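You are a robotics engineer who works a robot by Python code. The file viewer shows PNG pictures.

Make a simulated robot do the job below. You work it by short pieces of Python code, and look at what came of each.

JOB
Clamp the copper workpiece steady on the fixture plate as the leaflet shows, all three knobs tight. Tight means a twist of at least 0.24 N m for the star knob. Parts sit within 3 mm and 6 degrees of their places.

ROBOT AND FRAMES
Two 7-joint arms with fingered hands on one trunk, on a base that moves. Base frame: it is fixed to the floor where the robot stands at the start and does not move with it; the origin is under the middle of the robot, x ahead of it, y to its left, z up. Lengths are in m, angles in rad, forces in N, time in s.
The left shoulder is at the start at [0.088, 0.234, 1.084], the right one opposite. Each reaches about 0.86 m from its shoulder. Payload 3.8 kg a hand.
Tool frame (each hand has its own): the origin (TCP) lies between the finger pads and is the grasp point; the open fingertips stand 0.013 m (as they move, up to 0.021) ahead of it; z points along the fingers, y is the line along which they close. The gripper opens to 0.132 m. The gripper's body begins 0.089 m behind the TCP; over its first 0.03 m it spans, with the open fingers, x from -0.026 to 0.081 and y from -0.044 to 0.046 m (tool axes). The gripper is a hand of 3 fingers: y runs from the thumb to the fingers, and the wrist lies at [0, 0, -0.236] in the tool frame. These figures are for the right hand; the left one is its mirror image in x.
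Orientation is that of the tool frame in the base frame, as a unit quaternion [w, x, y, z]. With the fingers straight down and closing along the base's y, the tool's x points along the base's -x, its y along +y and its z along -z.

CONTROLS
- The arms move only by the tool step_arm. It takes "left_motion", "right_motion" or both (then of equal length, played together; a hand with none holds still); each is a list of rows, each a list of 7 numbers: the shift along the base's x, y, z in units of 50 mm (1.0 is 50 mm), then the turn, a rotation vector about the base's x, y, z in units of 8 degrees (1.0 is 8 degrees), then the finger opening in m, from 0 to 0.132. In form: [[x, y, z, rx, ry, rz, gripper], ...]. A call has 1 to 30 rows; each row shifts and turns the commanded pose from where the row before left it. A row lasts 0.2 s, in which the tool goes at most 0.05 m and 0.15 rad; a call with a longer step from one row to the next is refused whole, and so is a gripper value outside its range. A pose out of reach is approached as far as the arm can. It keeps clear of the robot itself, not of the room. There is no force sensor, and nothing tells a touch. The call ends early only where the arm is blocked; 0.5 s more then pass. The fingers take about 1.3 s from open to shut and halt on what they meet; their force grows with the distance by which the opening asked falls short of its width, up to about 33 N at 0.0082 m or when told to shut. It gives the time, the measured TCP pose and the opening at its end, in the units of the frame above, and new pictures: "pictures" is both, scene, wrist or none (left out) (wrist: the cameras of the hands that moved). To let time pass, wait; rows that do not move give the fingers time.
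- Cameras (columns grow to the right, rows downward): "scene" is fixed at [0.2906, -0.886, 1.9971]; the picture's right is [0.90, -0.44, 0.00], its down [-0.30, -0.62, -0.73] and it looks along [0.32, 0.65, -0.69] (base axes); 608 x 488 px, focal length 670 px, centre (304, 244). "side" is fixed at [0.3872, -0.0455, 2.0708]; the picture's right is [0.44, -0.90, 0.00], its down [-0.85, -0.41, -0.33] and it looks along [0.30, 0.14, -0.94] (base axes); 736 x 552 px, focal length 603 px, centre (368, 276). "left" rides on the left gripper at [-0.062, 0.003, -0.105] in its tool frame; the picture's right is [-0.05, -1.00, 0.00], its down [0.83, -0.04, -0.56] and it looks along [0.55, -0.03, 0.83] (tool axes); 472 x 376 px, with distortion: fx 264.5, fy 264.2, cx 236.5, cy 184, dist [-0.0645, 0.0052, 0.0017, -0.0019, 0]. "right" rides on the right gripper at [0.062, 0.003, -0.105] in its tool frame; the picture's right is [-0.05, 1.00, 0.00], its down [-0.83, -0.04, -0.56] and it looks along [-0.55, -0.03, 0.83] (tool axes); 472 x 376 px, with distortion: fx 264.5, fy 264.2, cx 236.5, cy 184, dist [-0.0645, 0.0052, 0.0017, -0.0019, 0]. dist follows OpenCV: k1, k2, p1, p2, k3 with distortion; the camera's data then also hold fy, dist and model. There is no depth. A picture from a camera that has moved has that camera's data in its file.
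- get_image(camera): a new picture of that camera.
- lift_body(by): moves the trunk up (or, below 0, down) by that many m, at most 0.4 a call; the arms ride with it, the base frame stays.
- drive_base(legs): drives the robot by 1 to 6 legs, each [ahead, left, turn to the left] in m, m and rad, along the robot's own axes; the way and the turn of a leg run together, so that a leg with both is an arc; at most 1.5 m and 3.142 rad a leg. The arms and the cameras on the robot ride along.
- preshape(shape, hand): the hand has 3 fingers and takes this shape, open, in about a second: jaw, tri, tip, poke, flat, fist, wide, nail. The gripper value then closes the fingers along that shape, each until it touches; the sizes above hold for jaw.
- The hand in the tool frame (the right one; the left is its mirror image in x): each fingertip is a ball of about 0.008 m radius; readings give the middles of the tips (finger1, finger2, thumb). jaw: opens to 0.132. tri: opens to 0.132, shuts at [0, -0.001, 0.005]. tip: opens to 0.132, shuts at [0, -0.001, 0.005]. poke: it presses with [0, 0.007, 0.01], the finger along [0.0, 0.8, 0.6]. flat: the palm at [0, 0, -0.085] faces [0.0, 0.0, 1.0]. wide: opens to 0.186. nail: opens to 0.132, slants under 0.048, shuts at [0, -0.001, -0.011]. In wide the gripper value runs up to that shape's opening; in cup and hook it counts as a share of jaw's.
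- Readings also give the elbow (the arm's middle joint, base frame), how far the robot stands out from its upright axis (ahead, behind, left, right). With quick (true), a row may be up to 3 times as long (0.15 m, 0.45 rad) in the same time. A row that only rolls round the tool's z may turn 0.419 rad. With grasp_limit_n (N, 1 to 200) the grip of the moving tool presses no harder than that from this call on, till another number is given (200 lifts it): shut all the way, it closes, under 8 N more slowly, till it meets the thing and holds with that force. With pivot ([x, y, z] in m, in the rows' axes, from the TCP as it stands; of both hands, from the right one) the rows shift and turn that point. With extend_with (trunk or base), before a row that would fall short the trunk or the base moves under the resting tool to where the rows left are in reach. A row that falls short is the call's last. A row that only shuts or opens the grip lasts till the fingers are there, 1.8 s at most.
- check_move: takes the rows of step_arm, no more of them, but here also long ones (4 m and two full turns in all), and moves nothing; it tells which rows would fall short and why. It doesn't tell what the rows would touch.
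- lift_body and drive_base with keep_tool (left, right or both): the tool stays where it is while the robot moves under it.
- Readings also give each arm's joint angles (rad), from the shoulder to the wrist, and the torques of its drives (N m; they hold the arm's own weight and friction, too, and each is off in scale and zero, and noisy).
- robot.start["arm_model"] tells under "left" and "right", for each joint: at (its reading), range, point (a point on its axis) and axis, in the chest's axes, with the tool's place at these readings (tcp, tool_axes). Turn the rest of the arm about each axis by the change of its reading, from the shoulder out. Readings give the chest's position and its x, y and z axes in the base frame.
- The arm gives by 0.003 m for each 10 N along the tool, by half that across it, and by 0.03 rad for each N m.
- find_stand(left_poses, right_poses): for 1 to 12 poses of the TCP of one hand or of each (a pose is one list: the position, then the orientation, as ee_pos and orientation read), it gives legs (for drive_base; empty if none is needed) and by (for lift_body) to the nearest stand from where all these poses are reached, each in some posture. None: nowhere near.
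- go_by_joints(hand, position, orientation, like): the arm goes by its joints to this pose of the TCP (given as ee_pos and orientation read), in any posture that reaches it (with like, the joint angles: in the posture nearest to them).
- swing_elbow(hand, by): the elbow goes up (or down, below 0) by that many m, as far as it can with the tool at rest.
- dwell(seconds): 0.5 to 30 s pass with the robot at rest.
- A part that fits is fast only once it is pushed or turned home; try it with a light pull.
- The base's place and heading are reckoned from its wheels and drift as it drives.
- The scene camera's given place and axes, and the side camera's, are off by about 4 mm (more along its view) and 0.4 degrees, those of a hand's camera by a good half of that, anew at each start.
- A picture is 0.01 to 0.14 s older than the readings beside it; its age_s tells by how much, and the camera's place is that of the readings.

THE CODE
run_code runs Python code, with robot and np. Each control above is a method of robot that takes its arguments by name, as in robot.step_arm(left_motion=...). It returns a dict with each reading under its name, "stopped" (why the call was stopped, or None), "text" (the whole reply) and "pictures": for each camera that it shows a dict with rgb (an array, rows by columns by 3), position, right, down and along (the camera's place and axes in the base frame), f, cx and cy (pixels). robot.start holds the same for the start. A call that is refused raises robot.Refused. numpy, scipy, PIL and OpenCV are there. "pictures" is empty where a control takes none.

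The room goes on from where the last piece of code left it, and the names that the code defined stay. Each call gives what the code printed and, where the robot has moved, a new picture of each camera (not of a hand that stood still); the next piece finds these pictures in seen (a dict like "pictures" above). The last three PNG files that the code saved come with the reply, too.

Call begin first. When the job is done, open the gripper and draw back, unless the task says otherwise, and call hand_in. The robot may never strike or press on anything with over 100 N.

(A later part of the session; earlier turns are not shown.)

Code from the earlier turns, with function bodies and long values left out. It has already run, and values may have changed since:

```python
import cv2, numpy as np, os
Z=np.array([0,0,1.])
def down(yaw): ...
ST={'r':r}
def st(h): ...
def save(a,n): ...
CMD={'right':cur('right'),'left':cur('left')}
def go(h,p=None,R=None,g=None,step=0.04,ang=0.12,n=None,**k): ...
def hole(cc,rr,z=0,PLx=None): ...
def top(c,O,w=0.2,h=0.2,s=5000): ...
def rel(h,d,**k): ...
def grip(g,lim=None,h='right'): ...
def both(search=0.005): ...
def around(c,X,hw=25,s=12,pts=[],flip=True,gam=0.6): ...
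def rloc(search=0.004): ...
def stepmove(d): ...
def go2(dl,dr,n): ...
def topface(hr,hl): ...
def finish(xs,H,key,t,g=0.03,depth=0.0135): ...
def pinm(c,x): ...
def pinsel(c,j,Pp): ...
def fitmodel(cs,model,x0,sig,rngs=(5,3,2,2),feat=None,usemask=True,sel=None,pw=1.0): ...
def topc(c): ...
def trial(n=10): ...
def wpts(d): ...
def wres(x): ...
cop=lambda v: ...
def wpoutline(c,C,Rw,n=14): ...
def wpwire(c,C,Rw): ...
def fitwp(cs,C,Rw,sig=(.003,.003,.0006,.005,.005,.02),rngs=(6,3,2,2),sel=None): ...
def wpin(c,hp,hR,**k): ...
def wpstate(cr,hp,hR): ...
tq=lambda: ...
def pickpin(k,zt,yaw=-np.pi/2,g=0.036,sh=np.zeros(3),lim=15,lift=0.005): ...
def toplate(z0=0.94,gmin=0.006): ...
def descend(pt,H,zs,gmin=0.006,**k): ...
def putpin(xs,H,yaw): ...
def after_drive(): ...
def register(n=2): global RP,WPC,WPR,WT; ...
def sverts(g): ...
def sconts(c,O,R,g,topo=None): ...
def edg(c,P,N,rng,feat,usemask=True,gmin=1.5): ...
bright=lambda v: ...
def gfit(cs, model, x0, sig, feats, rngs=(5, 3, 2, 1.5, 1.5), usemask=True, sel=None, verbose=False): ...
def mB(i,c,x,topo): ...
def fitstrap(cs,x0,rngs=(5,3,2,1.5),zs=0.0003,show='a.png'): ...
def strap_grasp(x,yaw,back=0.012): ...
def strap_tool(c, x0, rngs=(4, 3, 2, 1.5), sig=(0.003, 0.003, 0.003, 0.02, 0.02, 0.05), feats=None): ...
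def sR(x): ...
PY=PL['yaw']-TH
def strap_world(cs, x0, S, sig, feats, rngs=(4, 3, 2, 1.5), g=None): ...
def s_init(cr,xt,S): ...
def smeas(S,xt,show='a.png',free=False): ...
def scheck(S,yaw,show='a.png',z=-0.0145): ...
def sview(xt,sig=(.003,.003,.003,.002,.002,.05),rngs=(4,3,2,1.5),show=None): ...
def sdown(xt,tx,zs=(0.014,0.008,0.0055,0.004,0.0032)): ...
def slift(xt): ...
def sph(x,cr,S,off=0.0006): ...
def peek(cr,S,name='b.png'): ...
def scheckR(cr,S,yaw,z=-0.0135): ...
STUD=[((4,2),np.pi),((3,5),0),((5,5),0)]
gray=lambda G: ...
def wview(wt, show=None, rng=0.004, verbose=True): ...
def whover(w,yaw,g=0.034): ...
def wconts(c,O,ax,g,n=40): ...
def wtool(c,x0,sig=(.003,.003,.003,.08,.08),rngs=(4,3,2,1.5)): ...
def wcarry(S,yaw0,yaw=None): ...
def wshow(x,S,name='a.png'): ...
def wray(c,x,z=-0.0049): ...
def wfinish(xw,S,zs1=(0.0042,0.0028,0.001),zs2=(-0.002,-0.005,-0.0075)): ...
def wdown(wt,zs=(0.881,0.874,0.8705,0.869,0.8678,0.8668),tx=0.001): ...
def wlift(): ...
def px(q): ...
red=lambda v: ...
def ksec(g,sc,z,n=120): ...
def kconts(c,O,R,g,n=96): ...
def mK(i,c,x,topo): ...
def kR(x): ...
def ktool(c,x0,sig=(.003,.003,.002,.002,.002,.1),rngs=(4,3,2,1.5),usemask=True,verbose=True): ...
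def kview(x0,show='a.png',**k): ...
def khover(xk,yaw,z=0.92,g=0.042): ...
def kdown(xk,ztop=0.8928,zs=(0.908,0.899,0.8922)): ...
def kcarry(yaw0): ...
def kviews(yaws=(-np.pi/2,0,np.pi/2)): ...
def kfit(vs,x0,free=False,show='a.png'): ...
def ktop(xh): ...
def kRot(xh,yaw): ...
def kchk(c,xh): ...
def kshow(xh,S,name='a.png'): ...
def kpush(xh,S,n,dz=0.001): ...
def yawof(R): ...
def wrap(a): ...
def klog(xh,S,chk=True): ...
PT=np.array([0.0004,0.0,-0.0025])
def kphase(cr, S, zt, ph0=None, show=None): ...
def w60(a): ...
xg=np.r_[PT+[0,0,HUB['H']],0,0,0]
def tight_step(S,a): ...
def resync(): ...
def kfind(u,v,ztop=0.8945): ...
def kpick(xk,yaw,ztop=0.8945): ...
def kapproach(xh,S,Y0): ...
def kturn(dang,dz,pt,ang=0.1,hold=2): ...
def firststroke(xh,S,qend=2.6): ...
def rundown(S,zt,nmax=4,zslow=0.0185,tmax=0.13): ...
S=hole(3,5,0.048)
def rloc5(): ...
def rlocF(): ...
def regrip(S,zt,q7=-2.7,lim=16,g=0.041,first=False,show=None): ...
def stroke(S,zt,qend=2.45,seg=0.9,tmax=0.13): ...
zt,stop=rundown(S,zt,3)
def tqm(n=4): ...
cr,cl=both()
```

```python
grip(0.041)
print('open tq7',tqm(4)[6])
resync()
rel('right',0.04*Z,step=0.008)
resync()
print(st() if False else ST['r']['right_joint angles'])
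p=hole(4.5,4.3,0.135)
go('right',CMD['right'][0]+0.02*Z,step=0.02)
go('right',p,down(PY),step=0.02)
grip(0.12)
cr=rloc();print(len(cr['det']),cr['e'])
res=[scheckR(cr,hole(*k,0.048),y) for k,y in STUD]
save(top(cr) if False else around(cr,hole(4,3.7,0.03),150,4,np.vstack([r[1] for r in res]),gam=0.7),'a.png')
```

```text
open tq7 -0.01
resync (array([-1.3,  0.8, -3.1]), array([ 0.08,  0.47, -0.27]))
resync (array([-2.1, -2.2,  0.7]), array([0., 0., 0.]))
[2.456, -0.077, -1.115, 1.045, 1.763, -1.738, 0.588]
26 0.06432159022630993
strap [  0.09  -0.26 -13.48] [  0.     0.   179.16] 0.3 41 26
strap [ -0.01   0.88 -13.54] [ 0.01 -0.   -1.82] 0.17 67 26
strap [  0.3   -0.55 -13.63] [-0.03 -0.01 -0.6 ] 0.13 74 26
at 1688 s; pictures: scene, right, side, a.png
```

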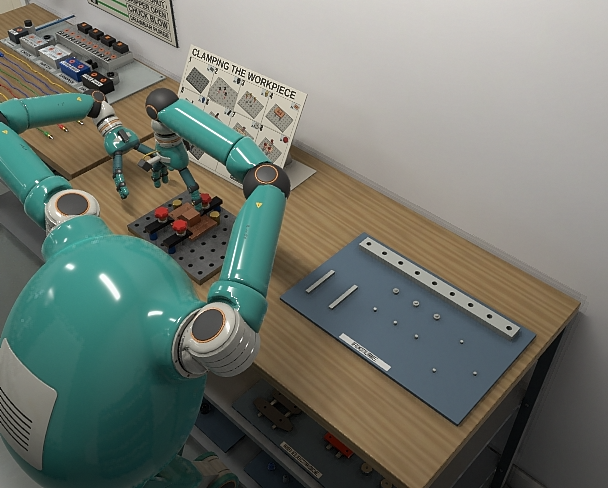

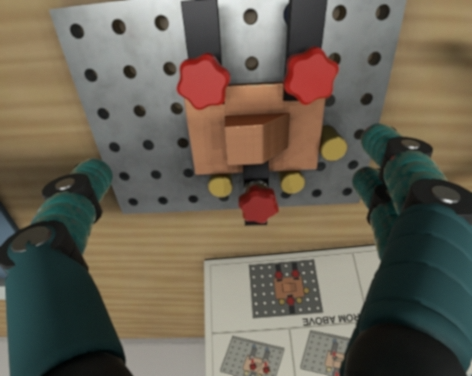

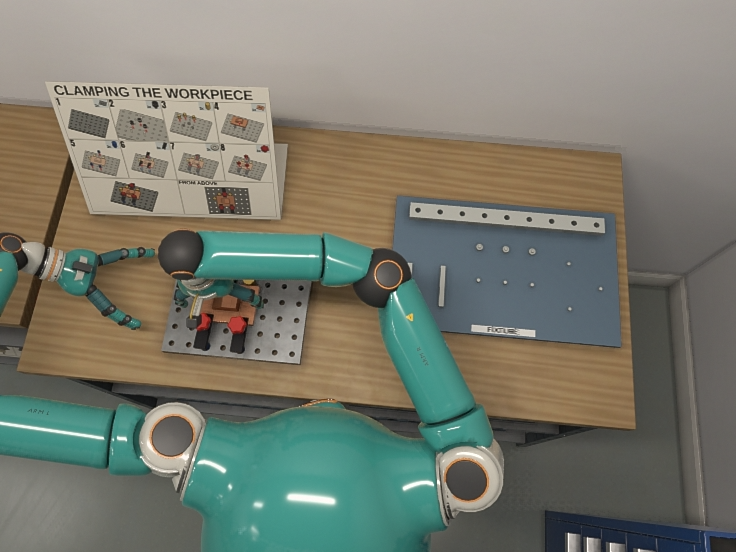

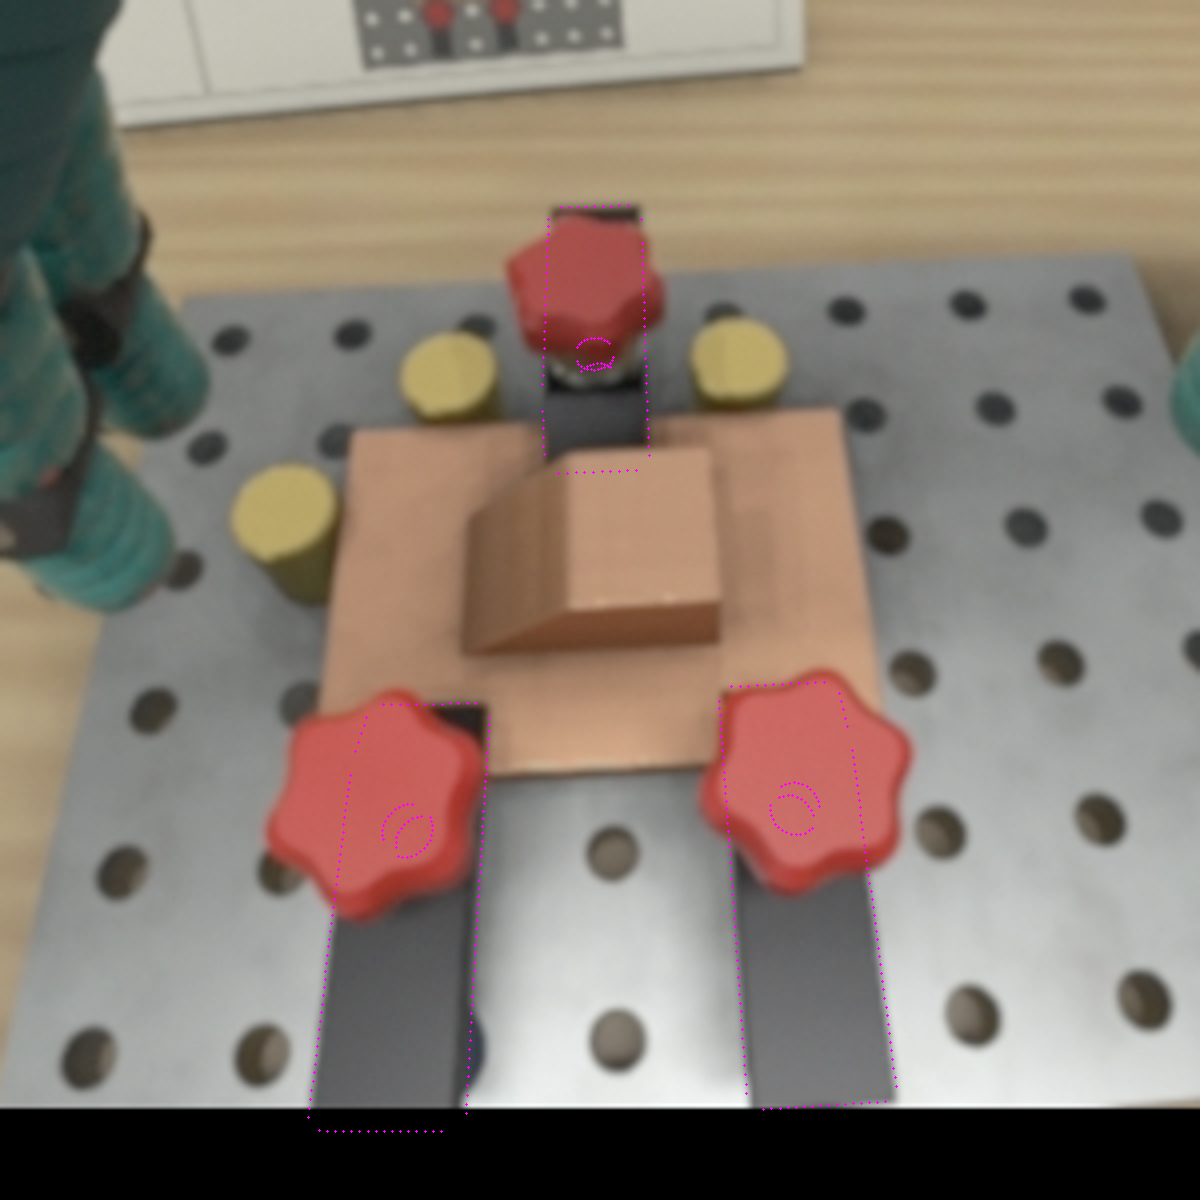

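```python
def approach(S,zt,q7,lim=28):
    grip(0.041)
    R=down(PY)
    cr=rloc5();off=CMD['right'][0]-cr['tp']
    go('right',S+(zt+0.05)*Z-R.apply(PT)+off,R,step=0.02)
    cr,ee=descend(PT,S,[zt+0.035,zt+0.02,zt+0.012],gain=0.9,gmin=0,dz=0.0002,verbose=False,loc=rlocF)
    print('above',ee.round(2),len(cr['det']))
    kturn(ST['r']['right_joint angles'][6]-q7,0,PT,ang=0.145,hold=3)
    rloc5();cr,ee=descend(PT,S,[zt+0.0065],gain=0.9,gmin=0,dz=0.0002,verbose=False,loc=rlocF)
    ph,d,e=kphase(cr,S,zt,show='a.png')
    dy=-w60(ph)
    print('phase',np.degrees(w60(ph)),d,e,ee.round(2),len(cr['det']))
    kturn(dy,0,PT,ang=0.145,hold=1)
    cr,ee=descend(PT,S,[zt+0.004,zt+0.0015,zt],gain=0.9,gmin=0,dz=0.0002,verbose=False,loc=rlocF)
    ph2,d,e=kphase(cr,S,zt,ph0=0.0,show='b.png')
    print('phase %.1f'%(np.degrees(ph2)),'off',d.round(2),round(e,2),'pos',ee.round(2),len(cr['det']),'q7',ST['r']['right_joint angles'][6])
S=hole(5,5,0.048)
approach(S,zt,-0.4)
```

```text
above [-0.19 -0.33 29.12] 18
phase -2.2971031159370465 [-0.6193  0.4303] 0.2982819318184461 [-0.05 -0.06 23.76] 16
phase -0.7 off [-0.21  0.34] 0.45 pos [-0.18 -0.06 17.23] 15 q7 -0.429
at 1701 s; pictures: scene, right, side, a.png, b.png
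```

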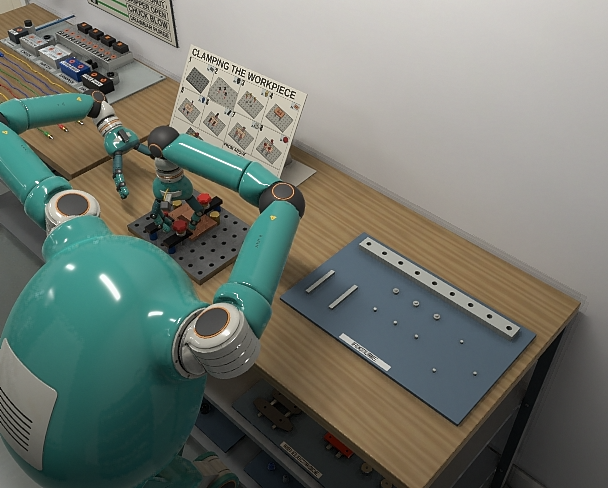

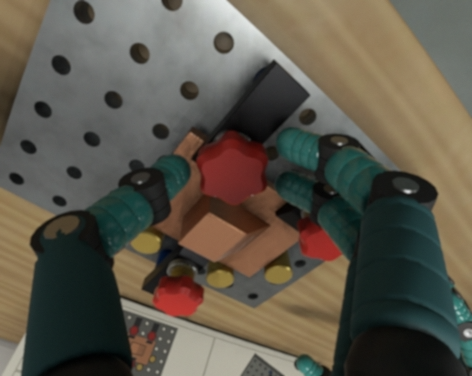

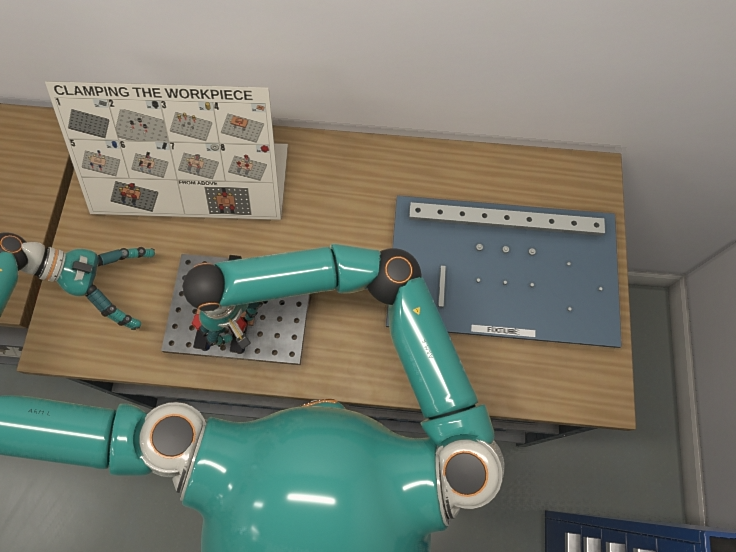

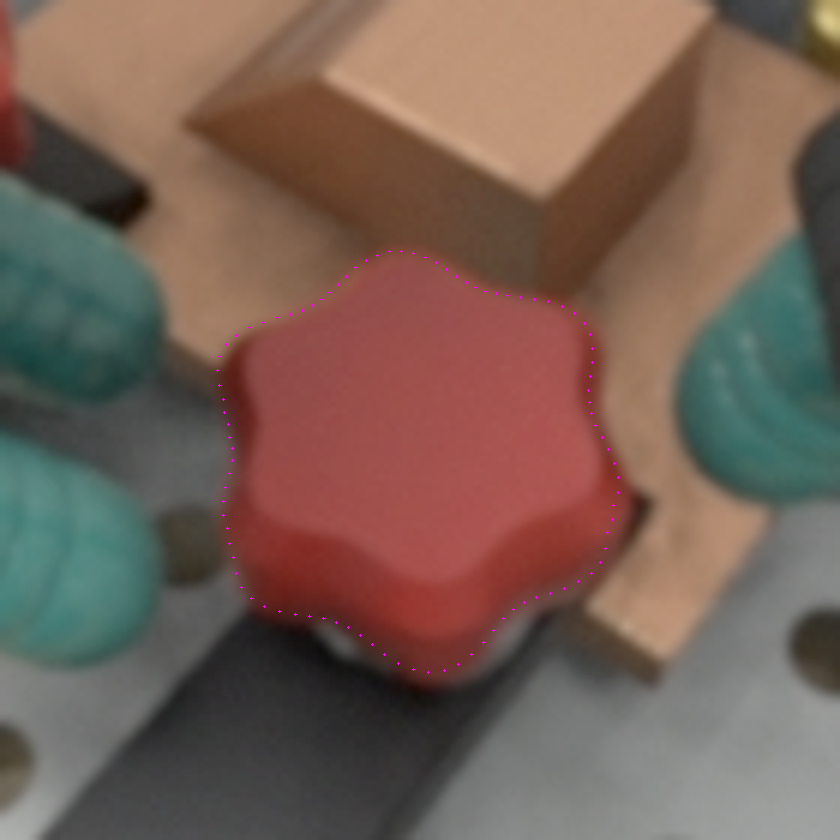

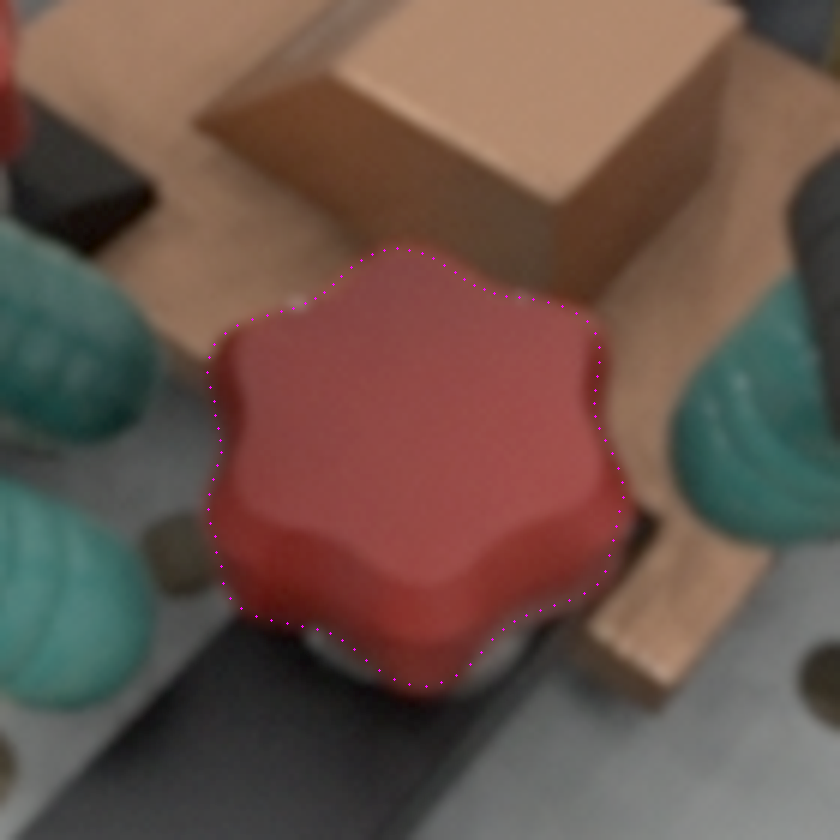

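```python
print('open baseline',tqm(4)[6])
grip(0.0,28)
print('shut',tqm(3)[6])
e,sh,cr=klog(xg,S)
def tighten(S,y,n,a=0.2,goal=0.44):
    for i in range(n):
        t,sh,cr=tight_step(S,a)
        m=tqm(4)[6];print('   mean tq7 %.3f'%m)
        try:
            if len(cr['det'])>=6: scheckR(cr,S,y)
        except Exception as ex: print('   no strap fit')
        if m>goal or ST['r']['right_joint angles'][6]>2.4 or ST['r']['stopped']: break
    return m
m=tighten(S,0,6)
```

```text
open baseline -0.01
shut 0.0033333333333333335
q7 -0.43 hub [ 0.59 -0.41 -8.64] 15 cmd z -7.20 err [ 0.1  1.7 -1.1] lag -0.08/-0.09 shift [-0.9  1.  -2.6] g 0.0257 tq [20.07  7.33  0.29  0.58 -0.02]
q7 -0.24 hub [ 0.36 -0.48 -8.73] 14 cmd z -7.20 err [-0.1  1.6 -1.2] lag 0.56/0.45 shift [-1.2  1.3 -5.1] g 0.0257 tq [21.6   8.07 -0.02  1.18  0.12]
   mean tq7 0.125
strap [  0.03  -0.08 -13.49] [ 0.   -0.   -0.56] 0.11 92 14
q7 -0.04 hub [ 0.08 -0.54 -8.87] 14 cmd z -7.20 err [-0.3  1.7 -1.4] lag 0.36/0.34 shift [-1.8  0.6 -6.4] g 0.0258 tq [20.47  7.79  0.4   0.66  0.15]
   mean tq7 0.143
strap [  0.     0.15 -13.83] [ 0.04 -0.03 -0.49] 0.11 96 14
q7 0.16 hub [-0.   -0.57 -8.79] 15 cmd z -7.20 err [-0.4  1.7 -1.2] lag 0.26/0.16 shift [-1.   1.1 -7.1] g 0.0257 tq [20.91  7.87  0.1   0.19  0.13]
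   mean tq7 0.150
strap [ -0.09  -0.12 -13.67] [-0.   -0.01 -1.1 ] 0.06 99 15
q7 0.35 hub [-0.13 -0.5  -8.81] 17 cmd z -7.20 err [-0.5  1.8 -1.2] lag 0.59/0.51 shift [-0.9  0.5 -5.5] g 0.0257 tq [21.47  8.04  0.12  0.33  0.18]
   mean tq7 0.193
strap [ -0.16  -0.03 -13.5 ] [ 0.    0.   -1.38] 0.05 103 17
q7 0.55 hub [-0.06 -0.48 -8.78] 19 cmd z -7.20 err [-0.4  2.1 -1.2] lag 0.41/0.45 shift [-0.6  0.9 -7.6] g 0.0259 tq [22.36  8.51  0.04  0.1   0.22]
   mean tq7 0.193
strap [ -0.08  -0.31 -14.02] [-0.06 -0.03 -1.88] 0.12 99 19
q7 0.75 hub [-0.18 -0.47 -8.74] 16 cmd z -7.20 err [-0.4  2.2 -1.2] lag 0.46/0.44 shift [-1.1  0.6 -6.2] g 0.0256 tq [22.92  8.85  0.    0.21  0.19]
   mean tq7 0.225
strap [ -0.08  -0.17 -13.97] [-0.03 -0.02 -1.78] 0.11 91 16
at 1726 s; pictures: scene, right, side
```

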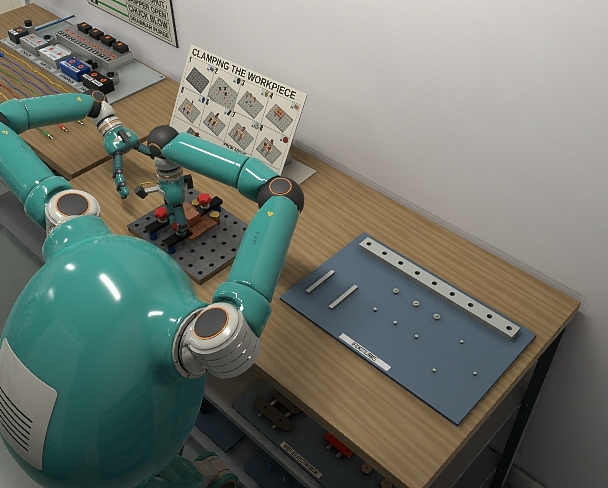

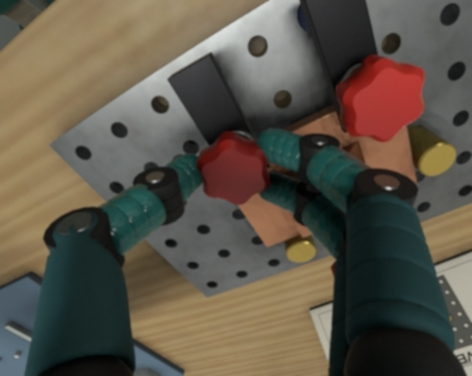

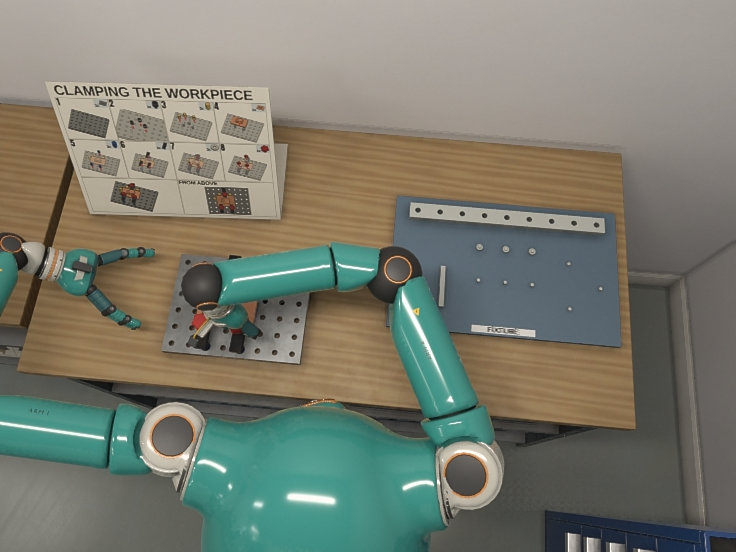

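```python
def rewind(S,zt,q7,lim=28):
    grip(0.041);resync();stepmove(0.008*Z)
    y=yawof(CMD['right'][1]);off=CMD['right'][0]-rloc5()['tp'];go('right',S+(zt+0.008)*Z-down(y).apply(PT)+off,down(y),step=0.004)
    kturn(ST['r']['right_joint angles'][6]-q7,0,PT,ang=0.145,hold=3)
    rloc5();cr,ee=descend(PT,S,[zt+0.0065],gain=0.9,gmin=0,dz=0.0002,verbose=False,loc=rlocF)
    ph,d,e=kphase(cr,S,zt)
    kturn(-w60(ph),0,PT,ang=0.145,hold=1)
    cr,ee=descend(PT,S,[zt+0.004,zt+0.0015,zt],gain=0.9,gmin=0,dz=0.0002,verbose=False,loc=rlocF)
    ph2,d,e=kphase(cr,S,zt,ph0=0.0)
    print('phase %.1f -> %.1f'%(np.degrees(w60(ph)),np.degrees(ph2)),'off',d.round(2),round(e,2),'pos',ee.round(2),len(cr['det']),'q7',ST['r']['right_joint angles'][6])
    grip(0.0,lim)
rewind(S,zt,-0.4)
print('shut',tqm(3)[6])
m=tighten(S,0,6)
```

```text
resync (array([-0.2,  2.2, -1.3]), array([-0.29, -0.37, -0.02]))
phase -2.4 -> -0.9 off [-0.38  0.36] 0.39 pos [-0.33  0.51 17.22] 15 q7 -0.431
shut -0.013333333333333334
q7 -0.25 hub [-0.11  0.16 -8.59] 15 cmd z -8.43 err [0.2 0.5 0.2] lag 0.86/0.87 shift [-1.2  0.1 -7.5] g 0.0268 tq [21.42  7.57  0.11  0.1   0.3 ]
   mean tq7 0.280
strap [ -0.15   0.49 -13.64] [ 0.01 -0.01 -1.66] 0.1 87 15
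q7 -0.04 hub [-0.52 -0.04 -8.58] 14 cmd z -8.43 err [-0.4 -1.1  0.5] lag 1.01/0.97 shift [-2.   0.2 -9.3] g 0.0268 tq [20.83  7.21  0.4  -0.78  0.34]
   mean tq7 0.343
strap [ -0.12   0.65 -13.79] [ 0.03 -0.02 -1.43] 0.13 94 14
q7 0.15 hub [-0.44  0.2  -8.64] 15 cmd z -8.43 err [-0.3 -0.9  0.5] lag 0.93/1.04 shift [ -0.9   0.6 -12.2] g 0.0267 tq [20.83  7.3   0.   -0.58  0.41]
   mean tq7 0.395
strap [ -0.14   0.33 -13.65] [-0.   -0.01 -1.83] 0.09 96 15
q7 0.35 hub [-0.49  0.38 -8.71] 17 cmd z -8.43 err [-0.3 -0.7  0.4] lag 1.15/1.15 shift [ -0.9   0.5 -12. ] g 0.0268 tq [21.33  7.23  0.04 -0.56  0.43]
   mean tq7 0.438
strap [ -0.16   0.29 -13.46] [ 0.    0.01 -1.93] 0.07 99 17
q7 0.54 hub [-1.88  0.63 -8.58] 19 cmd z -8.43 err [0.4 0.6 1.8] lag 1.68/1.67 shift [-0.6 -1.2 -4.8] g 0.0257 tq [21.11  6.95 -0.06 -1.1   0.65]
   mean tq7 0.595
strap [ -0.07   0.01 -13.96] [-0.05 -0.03 -2.04] 0.12 94 19
at 1756 s; pictures: scene, right, side
```

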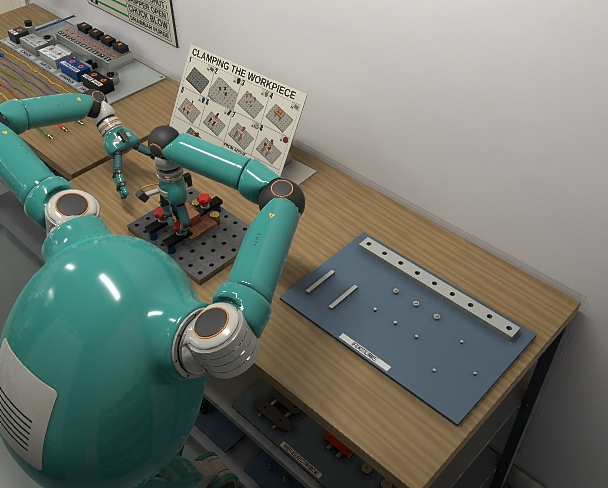

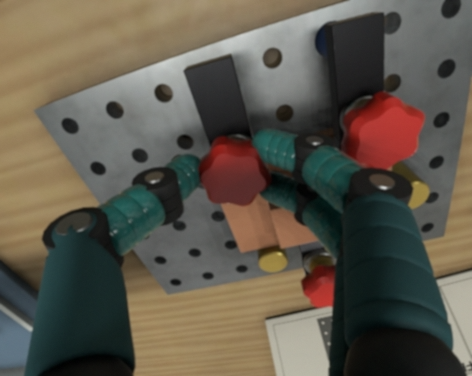

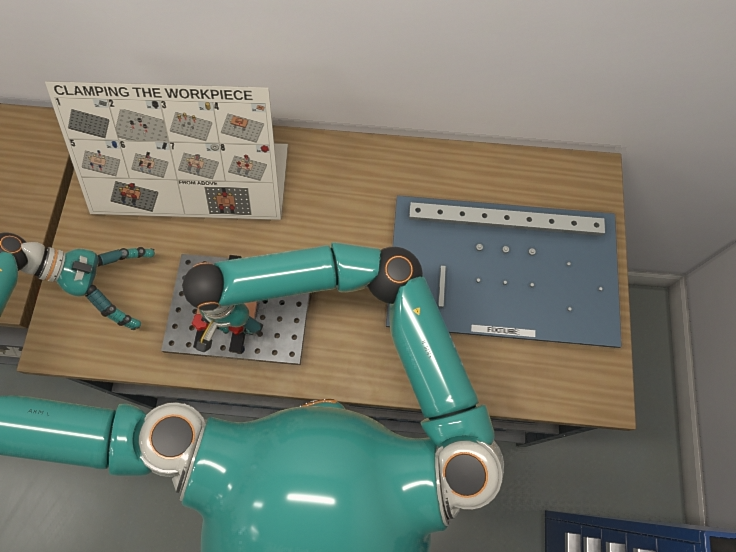

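```python
grip(0.041)
print('open tq7',tqm(3)[6])
resync()
rel('right',0.05*Z,step=0.008)
S=hole(4,2,0.048)
approach(S,zt,-0.7)
```

```text
open tq7 -0.016666666666666666
resync (array([ 1.1,  0.1, -0.3]), array([ 0.36, -0.  ,  0.4 ]))
above [-0.21  0.39 30.43] 11
phase 17.47444639105827 [-0.5382 -0.2811] 0.24609279184814903 [-0.07  0.45 24.23] 8
phase -0.6 off [-0.43  0.08] 0.38 pos [ 0.22 -0.2  17.27] 9 q7 -0.386
at 1773 s; pictures: scene, right, side, a.png, b.png
```

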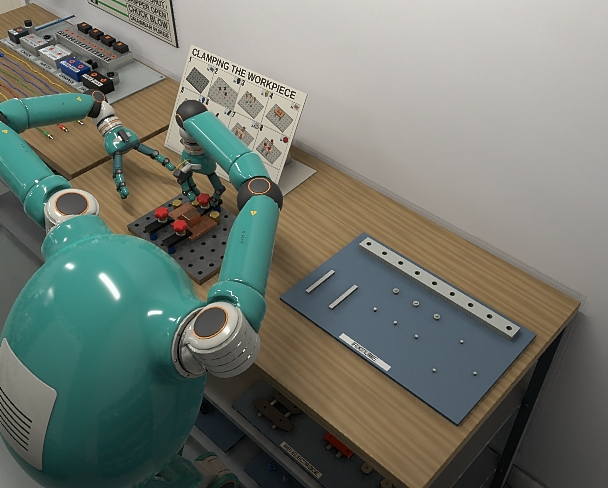

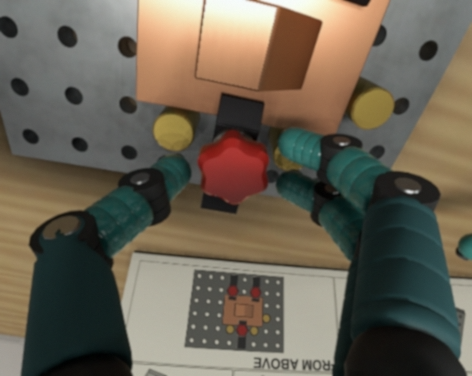

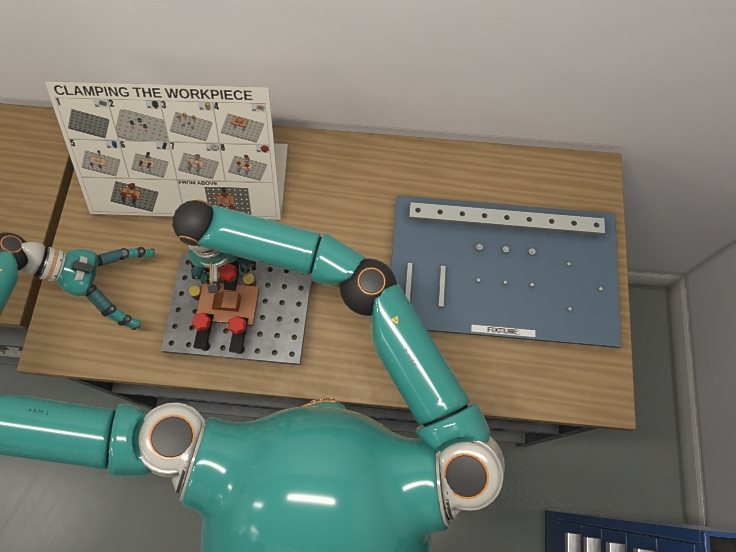

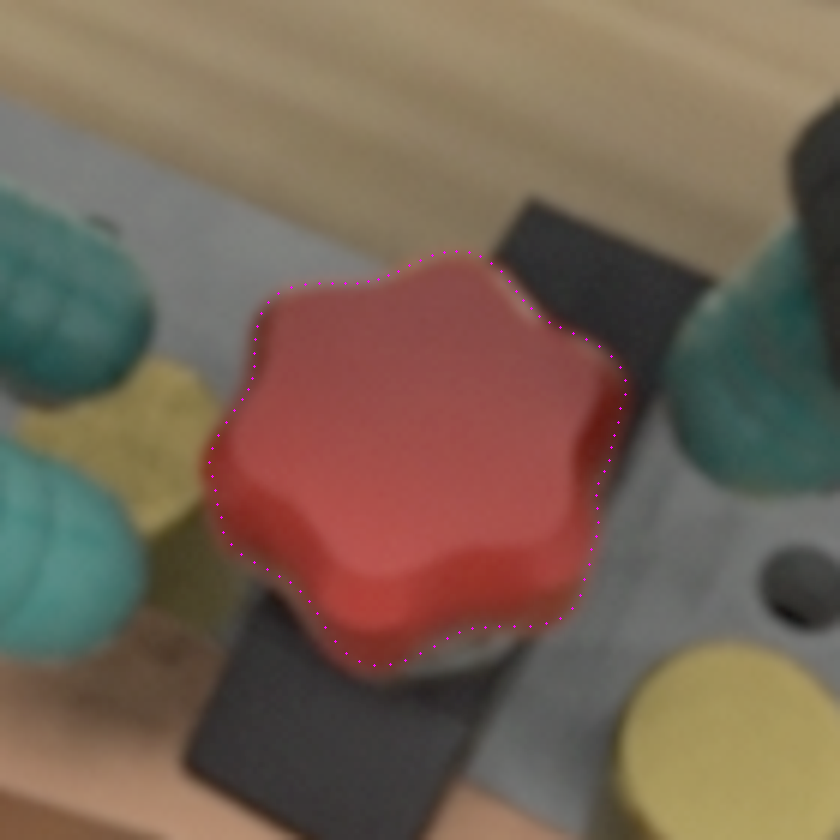

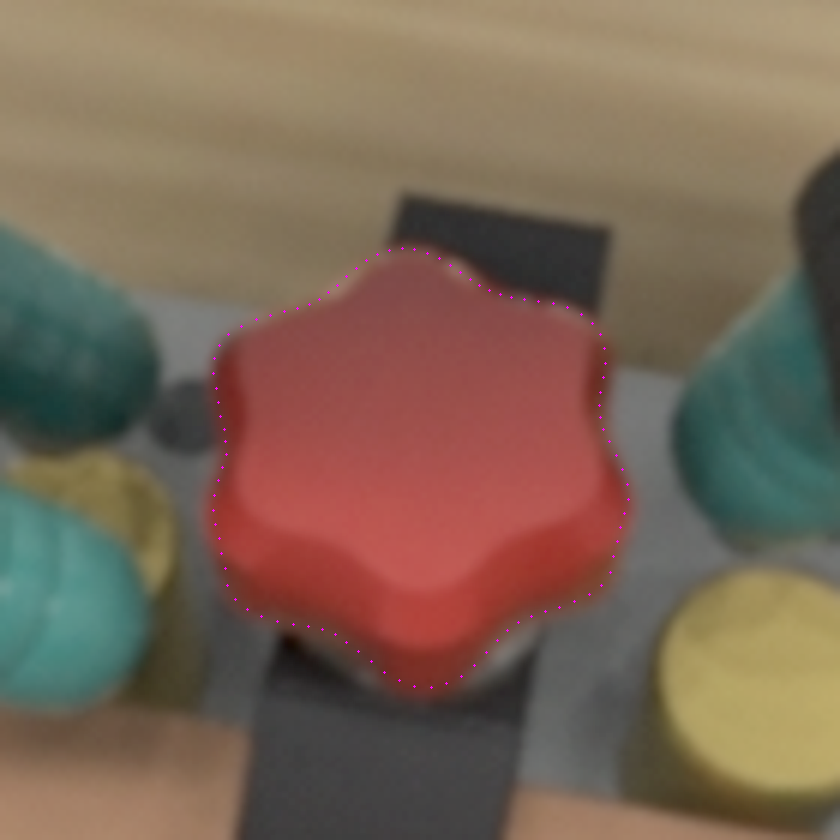

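```python
print('open baseline',tqm(3)[6])
grip(0.0,28)
print('shut',tqm(3)[6])
m=tighten(S,np.pi,6)
```

```text
open baseline -0.02
shut 0.02
q7 -0.20 hub [ 0.08 -1.04 -8.67] 8 cmd z -8.54 err [ 1.3 -1.6  0.9] lag 0.43/0.33 shift [-1.3  0.7 -4. ] g 0.0274 tq [23.77  6.63  0.5   0.7   0.22]
   mean tq7 0.240
strap [  0.85  -0.64 -14.1 ] [ -0.01  -0.12 178.91] 0.2 88 8
q7 0.00 hub [-0.01 -0.8  -8.68] 11 cmd z -8.54 err [ 1.3 -1.3  0.9] lag 0.57/0.65 shift [-1.4  1.  -3.7] g 0.0273 tq [24.43  6.77  0.3   1.22  0.27]
   mean tq7 0.273
strap [  0.83  -0.67 -14.08] [  0.    -0.12 179.03] 0.19 81 11
q7 0.21 hub [-0.2  -1.   -8.52] 10 cmd z -8.54 err [ 0.8 -0.8  0.9] lag 0.49/0.62 shift [-0.9  1.2 -4.9] g 0.0266 tq [25.76  7.    0.25  0.16  0.28]
   mean tq7 0.312
strap [  0.86  -0.83 -14.1 ] [ -0.    -0.09 178.98] 0.19 74 10
q7 0.40 hub [-0.47 -1.   -8.25] 8 cmd z -8.54 err [ 0.8 -0.6  1.2] lag 0.60/0.60 shift [-0.5  1.3 -6.9] g 0.0263 tq [27.82  7.47  0.03  0.13  0.3 ]
   mean tq7 0.330
strap [  0.77  -0.73 -13.71] [ -0.    -0.04 179.  ] 0.11 68 8
q7 0.60 hub [-0.75 -0.85 -8.04] 11 cmd z -8.54 err [ 0.6 -0.5  1.3] lag 0.82/0.83 shift [-0.2  1.2 -9.4] g 0.0259 tq [27.3   7.49 -0.2   0.35  0.32]
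   mean tq7 0.358
strap [  0.73  -0.81 -13.36] [  0.    -0.01 178.86] 0.1 56 11
q7 0.80 hub [-1.01 -0.61 -8.24] 10 cmd z -8.54 err [-0.9 -0.2  1. ] lag 0.65/0.61 shift [ -0.3   1.3 -12.4] g 0.026 tq [25.55  6.5  -0.26 -0.24  0.4 ]
   mean tq7 0.402
strap [  0.67  -0.93 -13.51] [  0.     0.   178.73] 0.11 42 10
at 1799 s; pictures: scene, right, side
```

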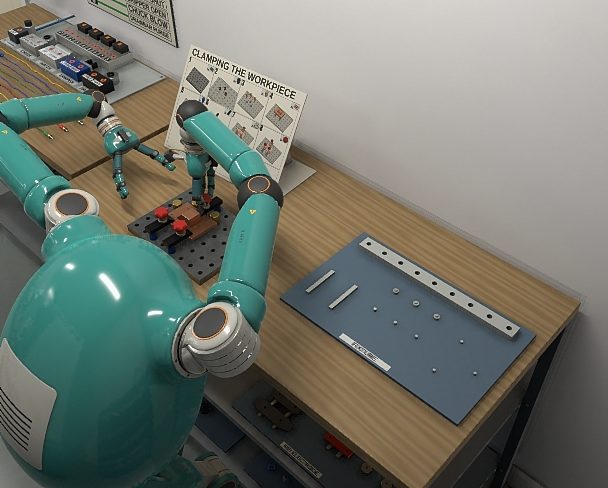

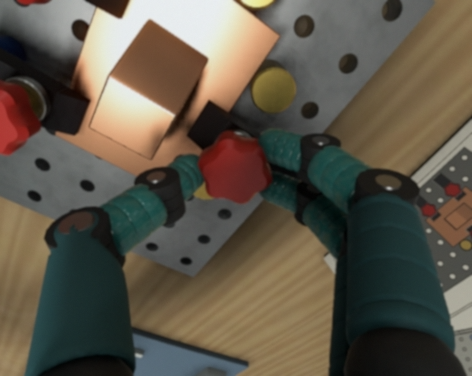

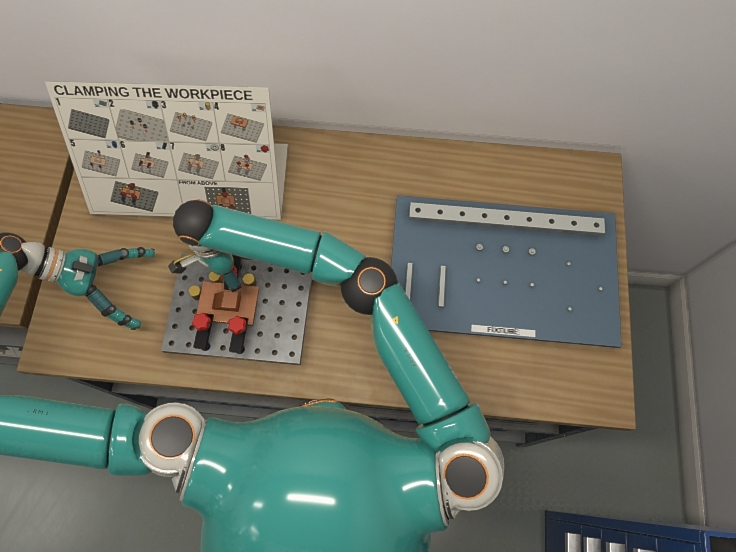

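```python
rewind(S,zt,-0.4)
print('shut',tqm(3)[6])
m=tighten(S,np.pi,5,a=0.17,goal=0.48)
```

```text
resync (array([-0.1, -0. ,  1.1]), array([-0.2 ,  0.3 , -0.23]))
phase -2.9 -> 0.4 off [-0.43 -0.27] 0.33 pos [-0.05 -0.13 18.06] 9 q7 -0.445
shut -0.03666666666666667
q7 -0.29 hub [ 0.23 -0.64 -8.19] 10 cmd z -7.87 err [-1.1 -1.9  0.3] lag 0.98/1.02 shift [-0.7  0.5 -6.6] g 0.026 tq [22.88  6.2   0.22  1.16  0.31]
   mean tq7 0.352
strap [  0.84  -0.48 -14.09] [ -0.01  -0.13 178.79] 0.22 83 10
q7 -0.12 hub [-0.36 -0.55 -8.31] 10 cmd z -7.87 err [-0.2 -1.1  1.4] lag 1.11/1.14 shift [-1.4  0.7 -7.8] g 0.026 tq [22.34  5.79 -0.05  0.82  0.46]
   mean tq7 0.453
strap [  0.89  -0.63 -14.13] [ -0.01  -0.13 178.69] 0.2 86 10
q7 0.05 hub [-0.72 -0.47 -8.29] 9 cmd z -7.87 err [-0.4 -0.8  1.4] lag 1.15/1.17 shift [-1.6  0.9 -7.7] g 0.0259 tq [22.41  5.63 -0.05  0.82  0.45]
   mean tq7 0.472
strap [  0.85  -0.81 -14.11] [ -0.    -0.11 178.75] 0.18 78 9
q7 0.21 hub [-0.99 -0.22 -8.35] 9 cmd z -7.87 err [-0.6 -0.7  1.3] lag 1.38/1.27 shift [ -1.5   0.8 -11.8] g 0.0259 tq [22.22  5.41 -0.4   0.48  0.48]
   mean tq7 0.510
strap [  0.84  -0.82 -14.04] [ -0.01  -0.09 178.77] 0.15 72 9
at 1823 s; pictures: scene, right, side
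```

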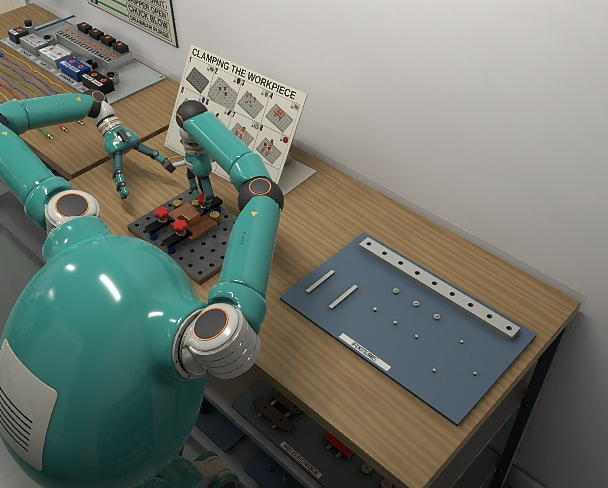

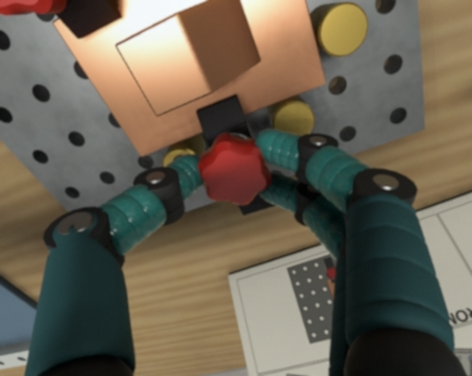

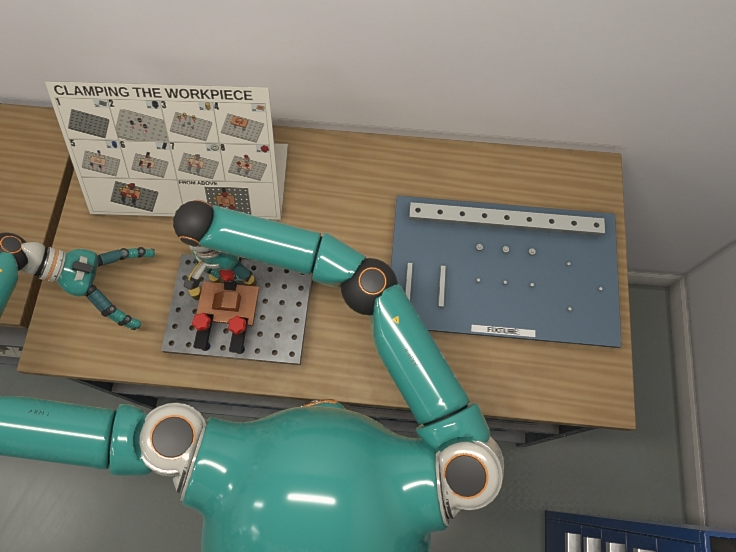

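```python
grip(0.041)
print('open tq7',tqm(3)[6])
resync()
rel('right',0.05*Z,step=0.008)
S=hole(3,5,0.048)
approach(S,zt,-0.1)
```

```text
open tq7 -0.01
resync (array([ 0.6, -0.6,  1. ]), array([0.  , 0.  , 0.13]))
above [-0.14  0.19 29.64] 14
phase 23.84078810671009 [-0.6095  0.0493] 0.34329283083603024 [ 0.11  0.09 23.87] 14
phase -2.8 off [-0.35  0.36] 0.41 pos [ 0.35  0.54 17.45] 11 q7 0.311
at 1840 s; pictures: scene, right, side, a.png, b.png
```

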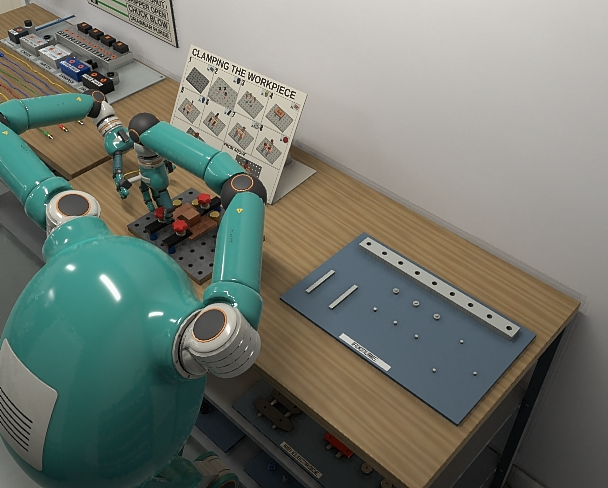

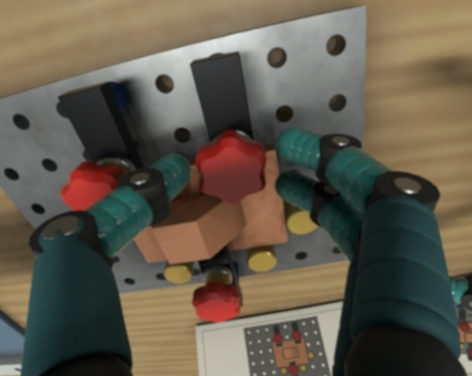

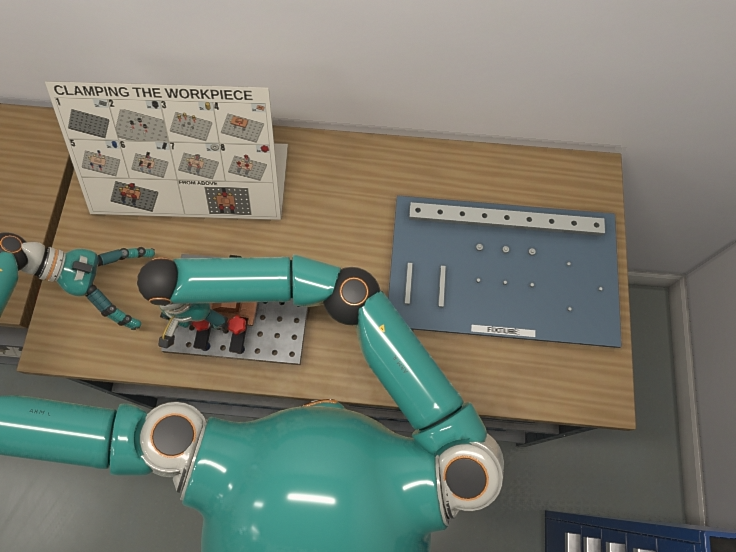

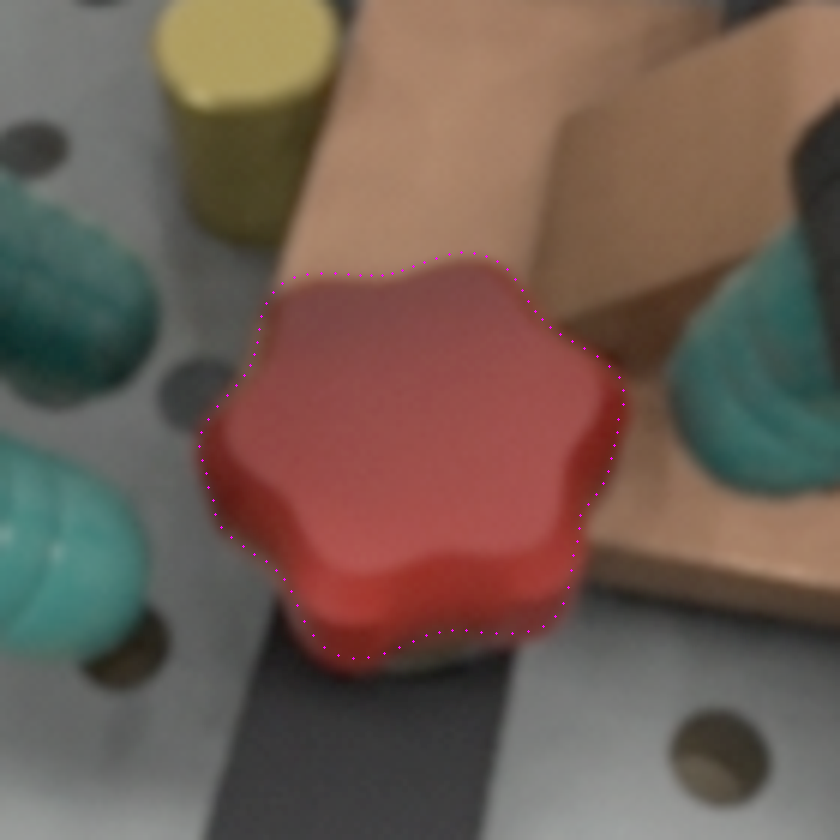

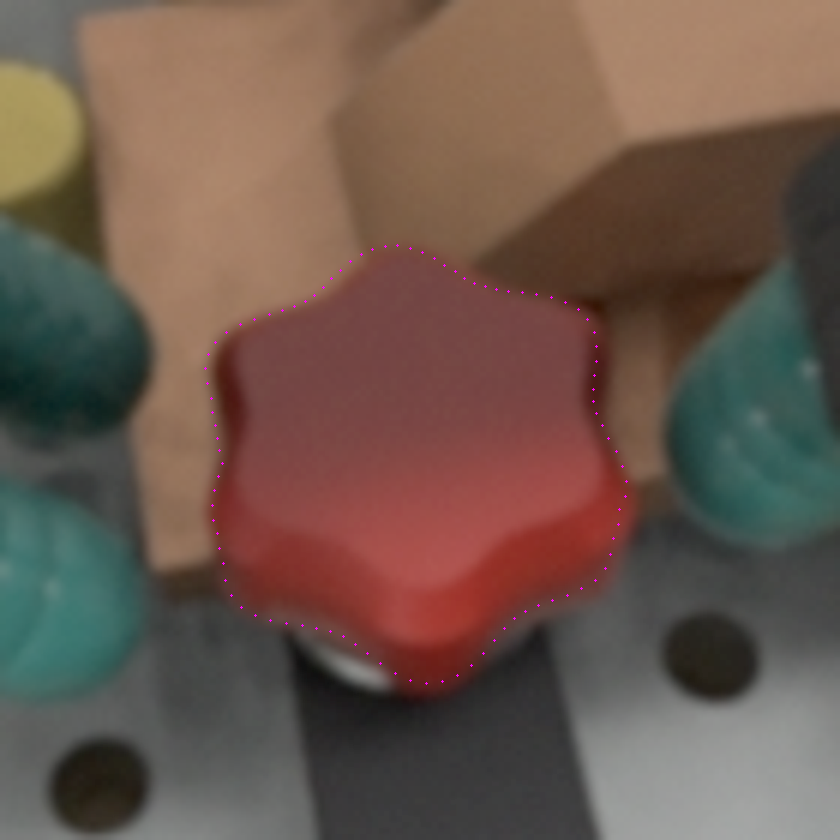

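```python
grip(0.0,28)
print('shut',tqm(3)[6])
e,sh,cr=klog(xg,S)
m=tighten(S,0,5,a=0.12,goal=0.48)
```

```text
shut 0.02333333333333333
q7 0.31 hub [ 0.27  0.29 -8.43] 10 cmd z -6.08 err [ 0.  -1.5 -1.9] lag -0.00/0.08 shift [-1.1 -0.8 -0.7] g 0.0276 tq [18.74  6.37  0.27  0.15  0.04]
q7 0.42 hub [ 0.12  0.29 -8.48] 12 cmd z -6.08 err [-0.6 -0.1 -1.3] lag 0.64/0.64 shift [-1.2 -0.5 -5.1] g 0.0273 tq [18.74  6.39  0.19  0.27  0.14]
   mean tq7 0.220
strap [  0.95   0.3  -14.05] [-0.06 -0.04 -2.03] 0.21 96 12
q7 0.55 hub [-0.17  0.48 -8.6 ] 13 cmd z -6.08 err [-0.9  0.2 -1.4] lag 0.79/0.74 shift [-1.5 -0.3 -9.1] g 0.027 tq [18.32  5.71 -0.12 -0.21  0.39]
   mean tq7 0.373
strap [  0.93   0.38 -14.07] [-0.05 -0.04 -2.07] 0.22 91 13
q7 0.66 hub [-0.78  0.71 -8.46] 13 cmd z -6.08 err [-1.8  0.8 -2.1] lag 0.88/0.96 shift [ -1.8   0.2 -12.8] g 0.0268 tq [19.16  5.97 -0.18 -0.8   0.48]
   mean tq7 0.512
strap [  0.93   0.45 -13.76] [-0.01 -0.   -2.2 ] 0.14 96 13
at 1851 s; pictures: scene, right, side
```

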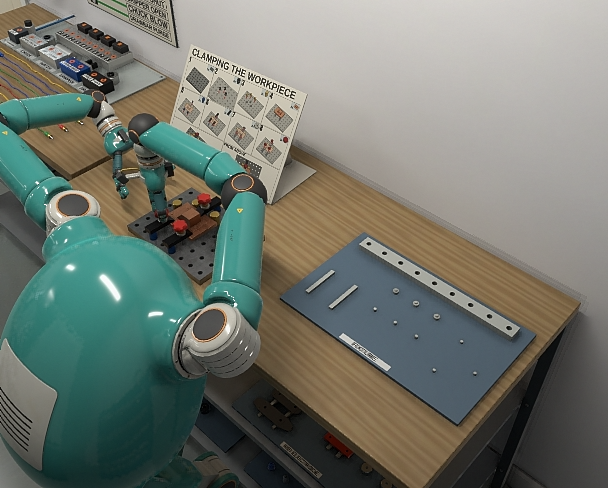

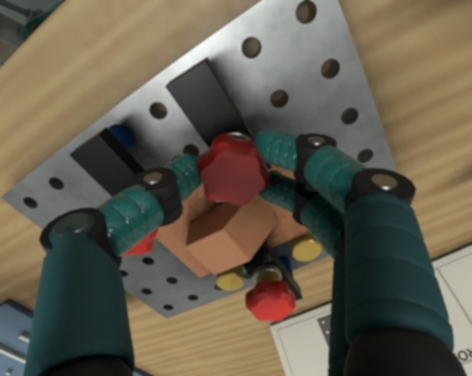

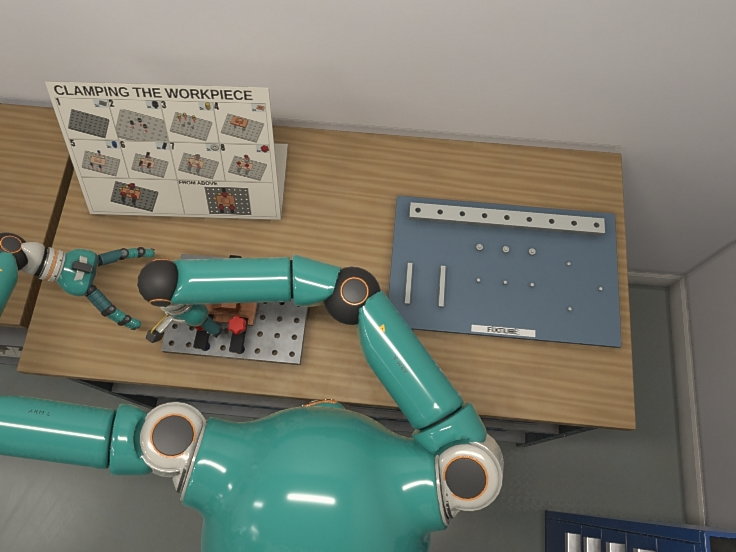

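```python
def wphase(n=3):
    v=[]
    for i in range(n):
        cr=rloc5();ph,d,e=kphase(cr,S,zt,ph0=0.0)
        v.append(np.degrees(yawof(cr['tR'])+ph))
    return np.mean(v),np.std(v)
def proof(goal=0.34):
    grip(0.041);a0=wphase();R0=CMD['right']
    grip(0.0,28);tot=0
    for i in range(8):
        kturn(-0.05,0,PT,ang=0.05,hold=2);tot+=0.05
        m=tqm(2)[6]
        print('  hand %.1f deg  tq %.2f'%(np.degrees(tot),m))
        if m>goal: break
    grip(0.041)
    kturn(tot,0,PT,ang=0.08,hold=2)
    a1=wphase()
    print('knob phase',np.round(a0,1),'->',np.round(a1,1))
rewind(S,zt,-0.3)
proof()
```

```text
resync (array([-0.6,  0.7, -0.8]), array([ 0.41, -0.2 , -0.19]))
phase -20.3 -> -0.9 off [-0.07  0.27] 0.36 pos [ 0.67 -0.34 17.88] 7 q7 -0.642
  hand 2.9 deg  tq 0.09
  hand 5.7 deg  tq 0.18
  hand 8.6 deg  tq 0.33
  hand 11.5 deg  tq 0.39
knob phase [44.4  0.2] -> [44.8  0.3]
at 1873 s; pictures: scene, right, side
```

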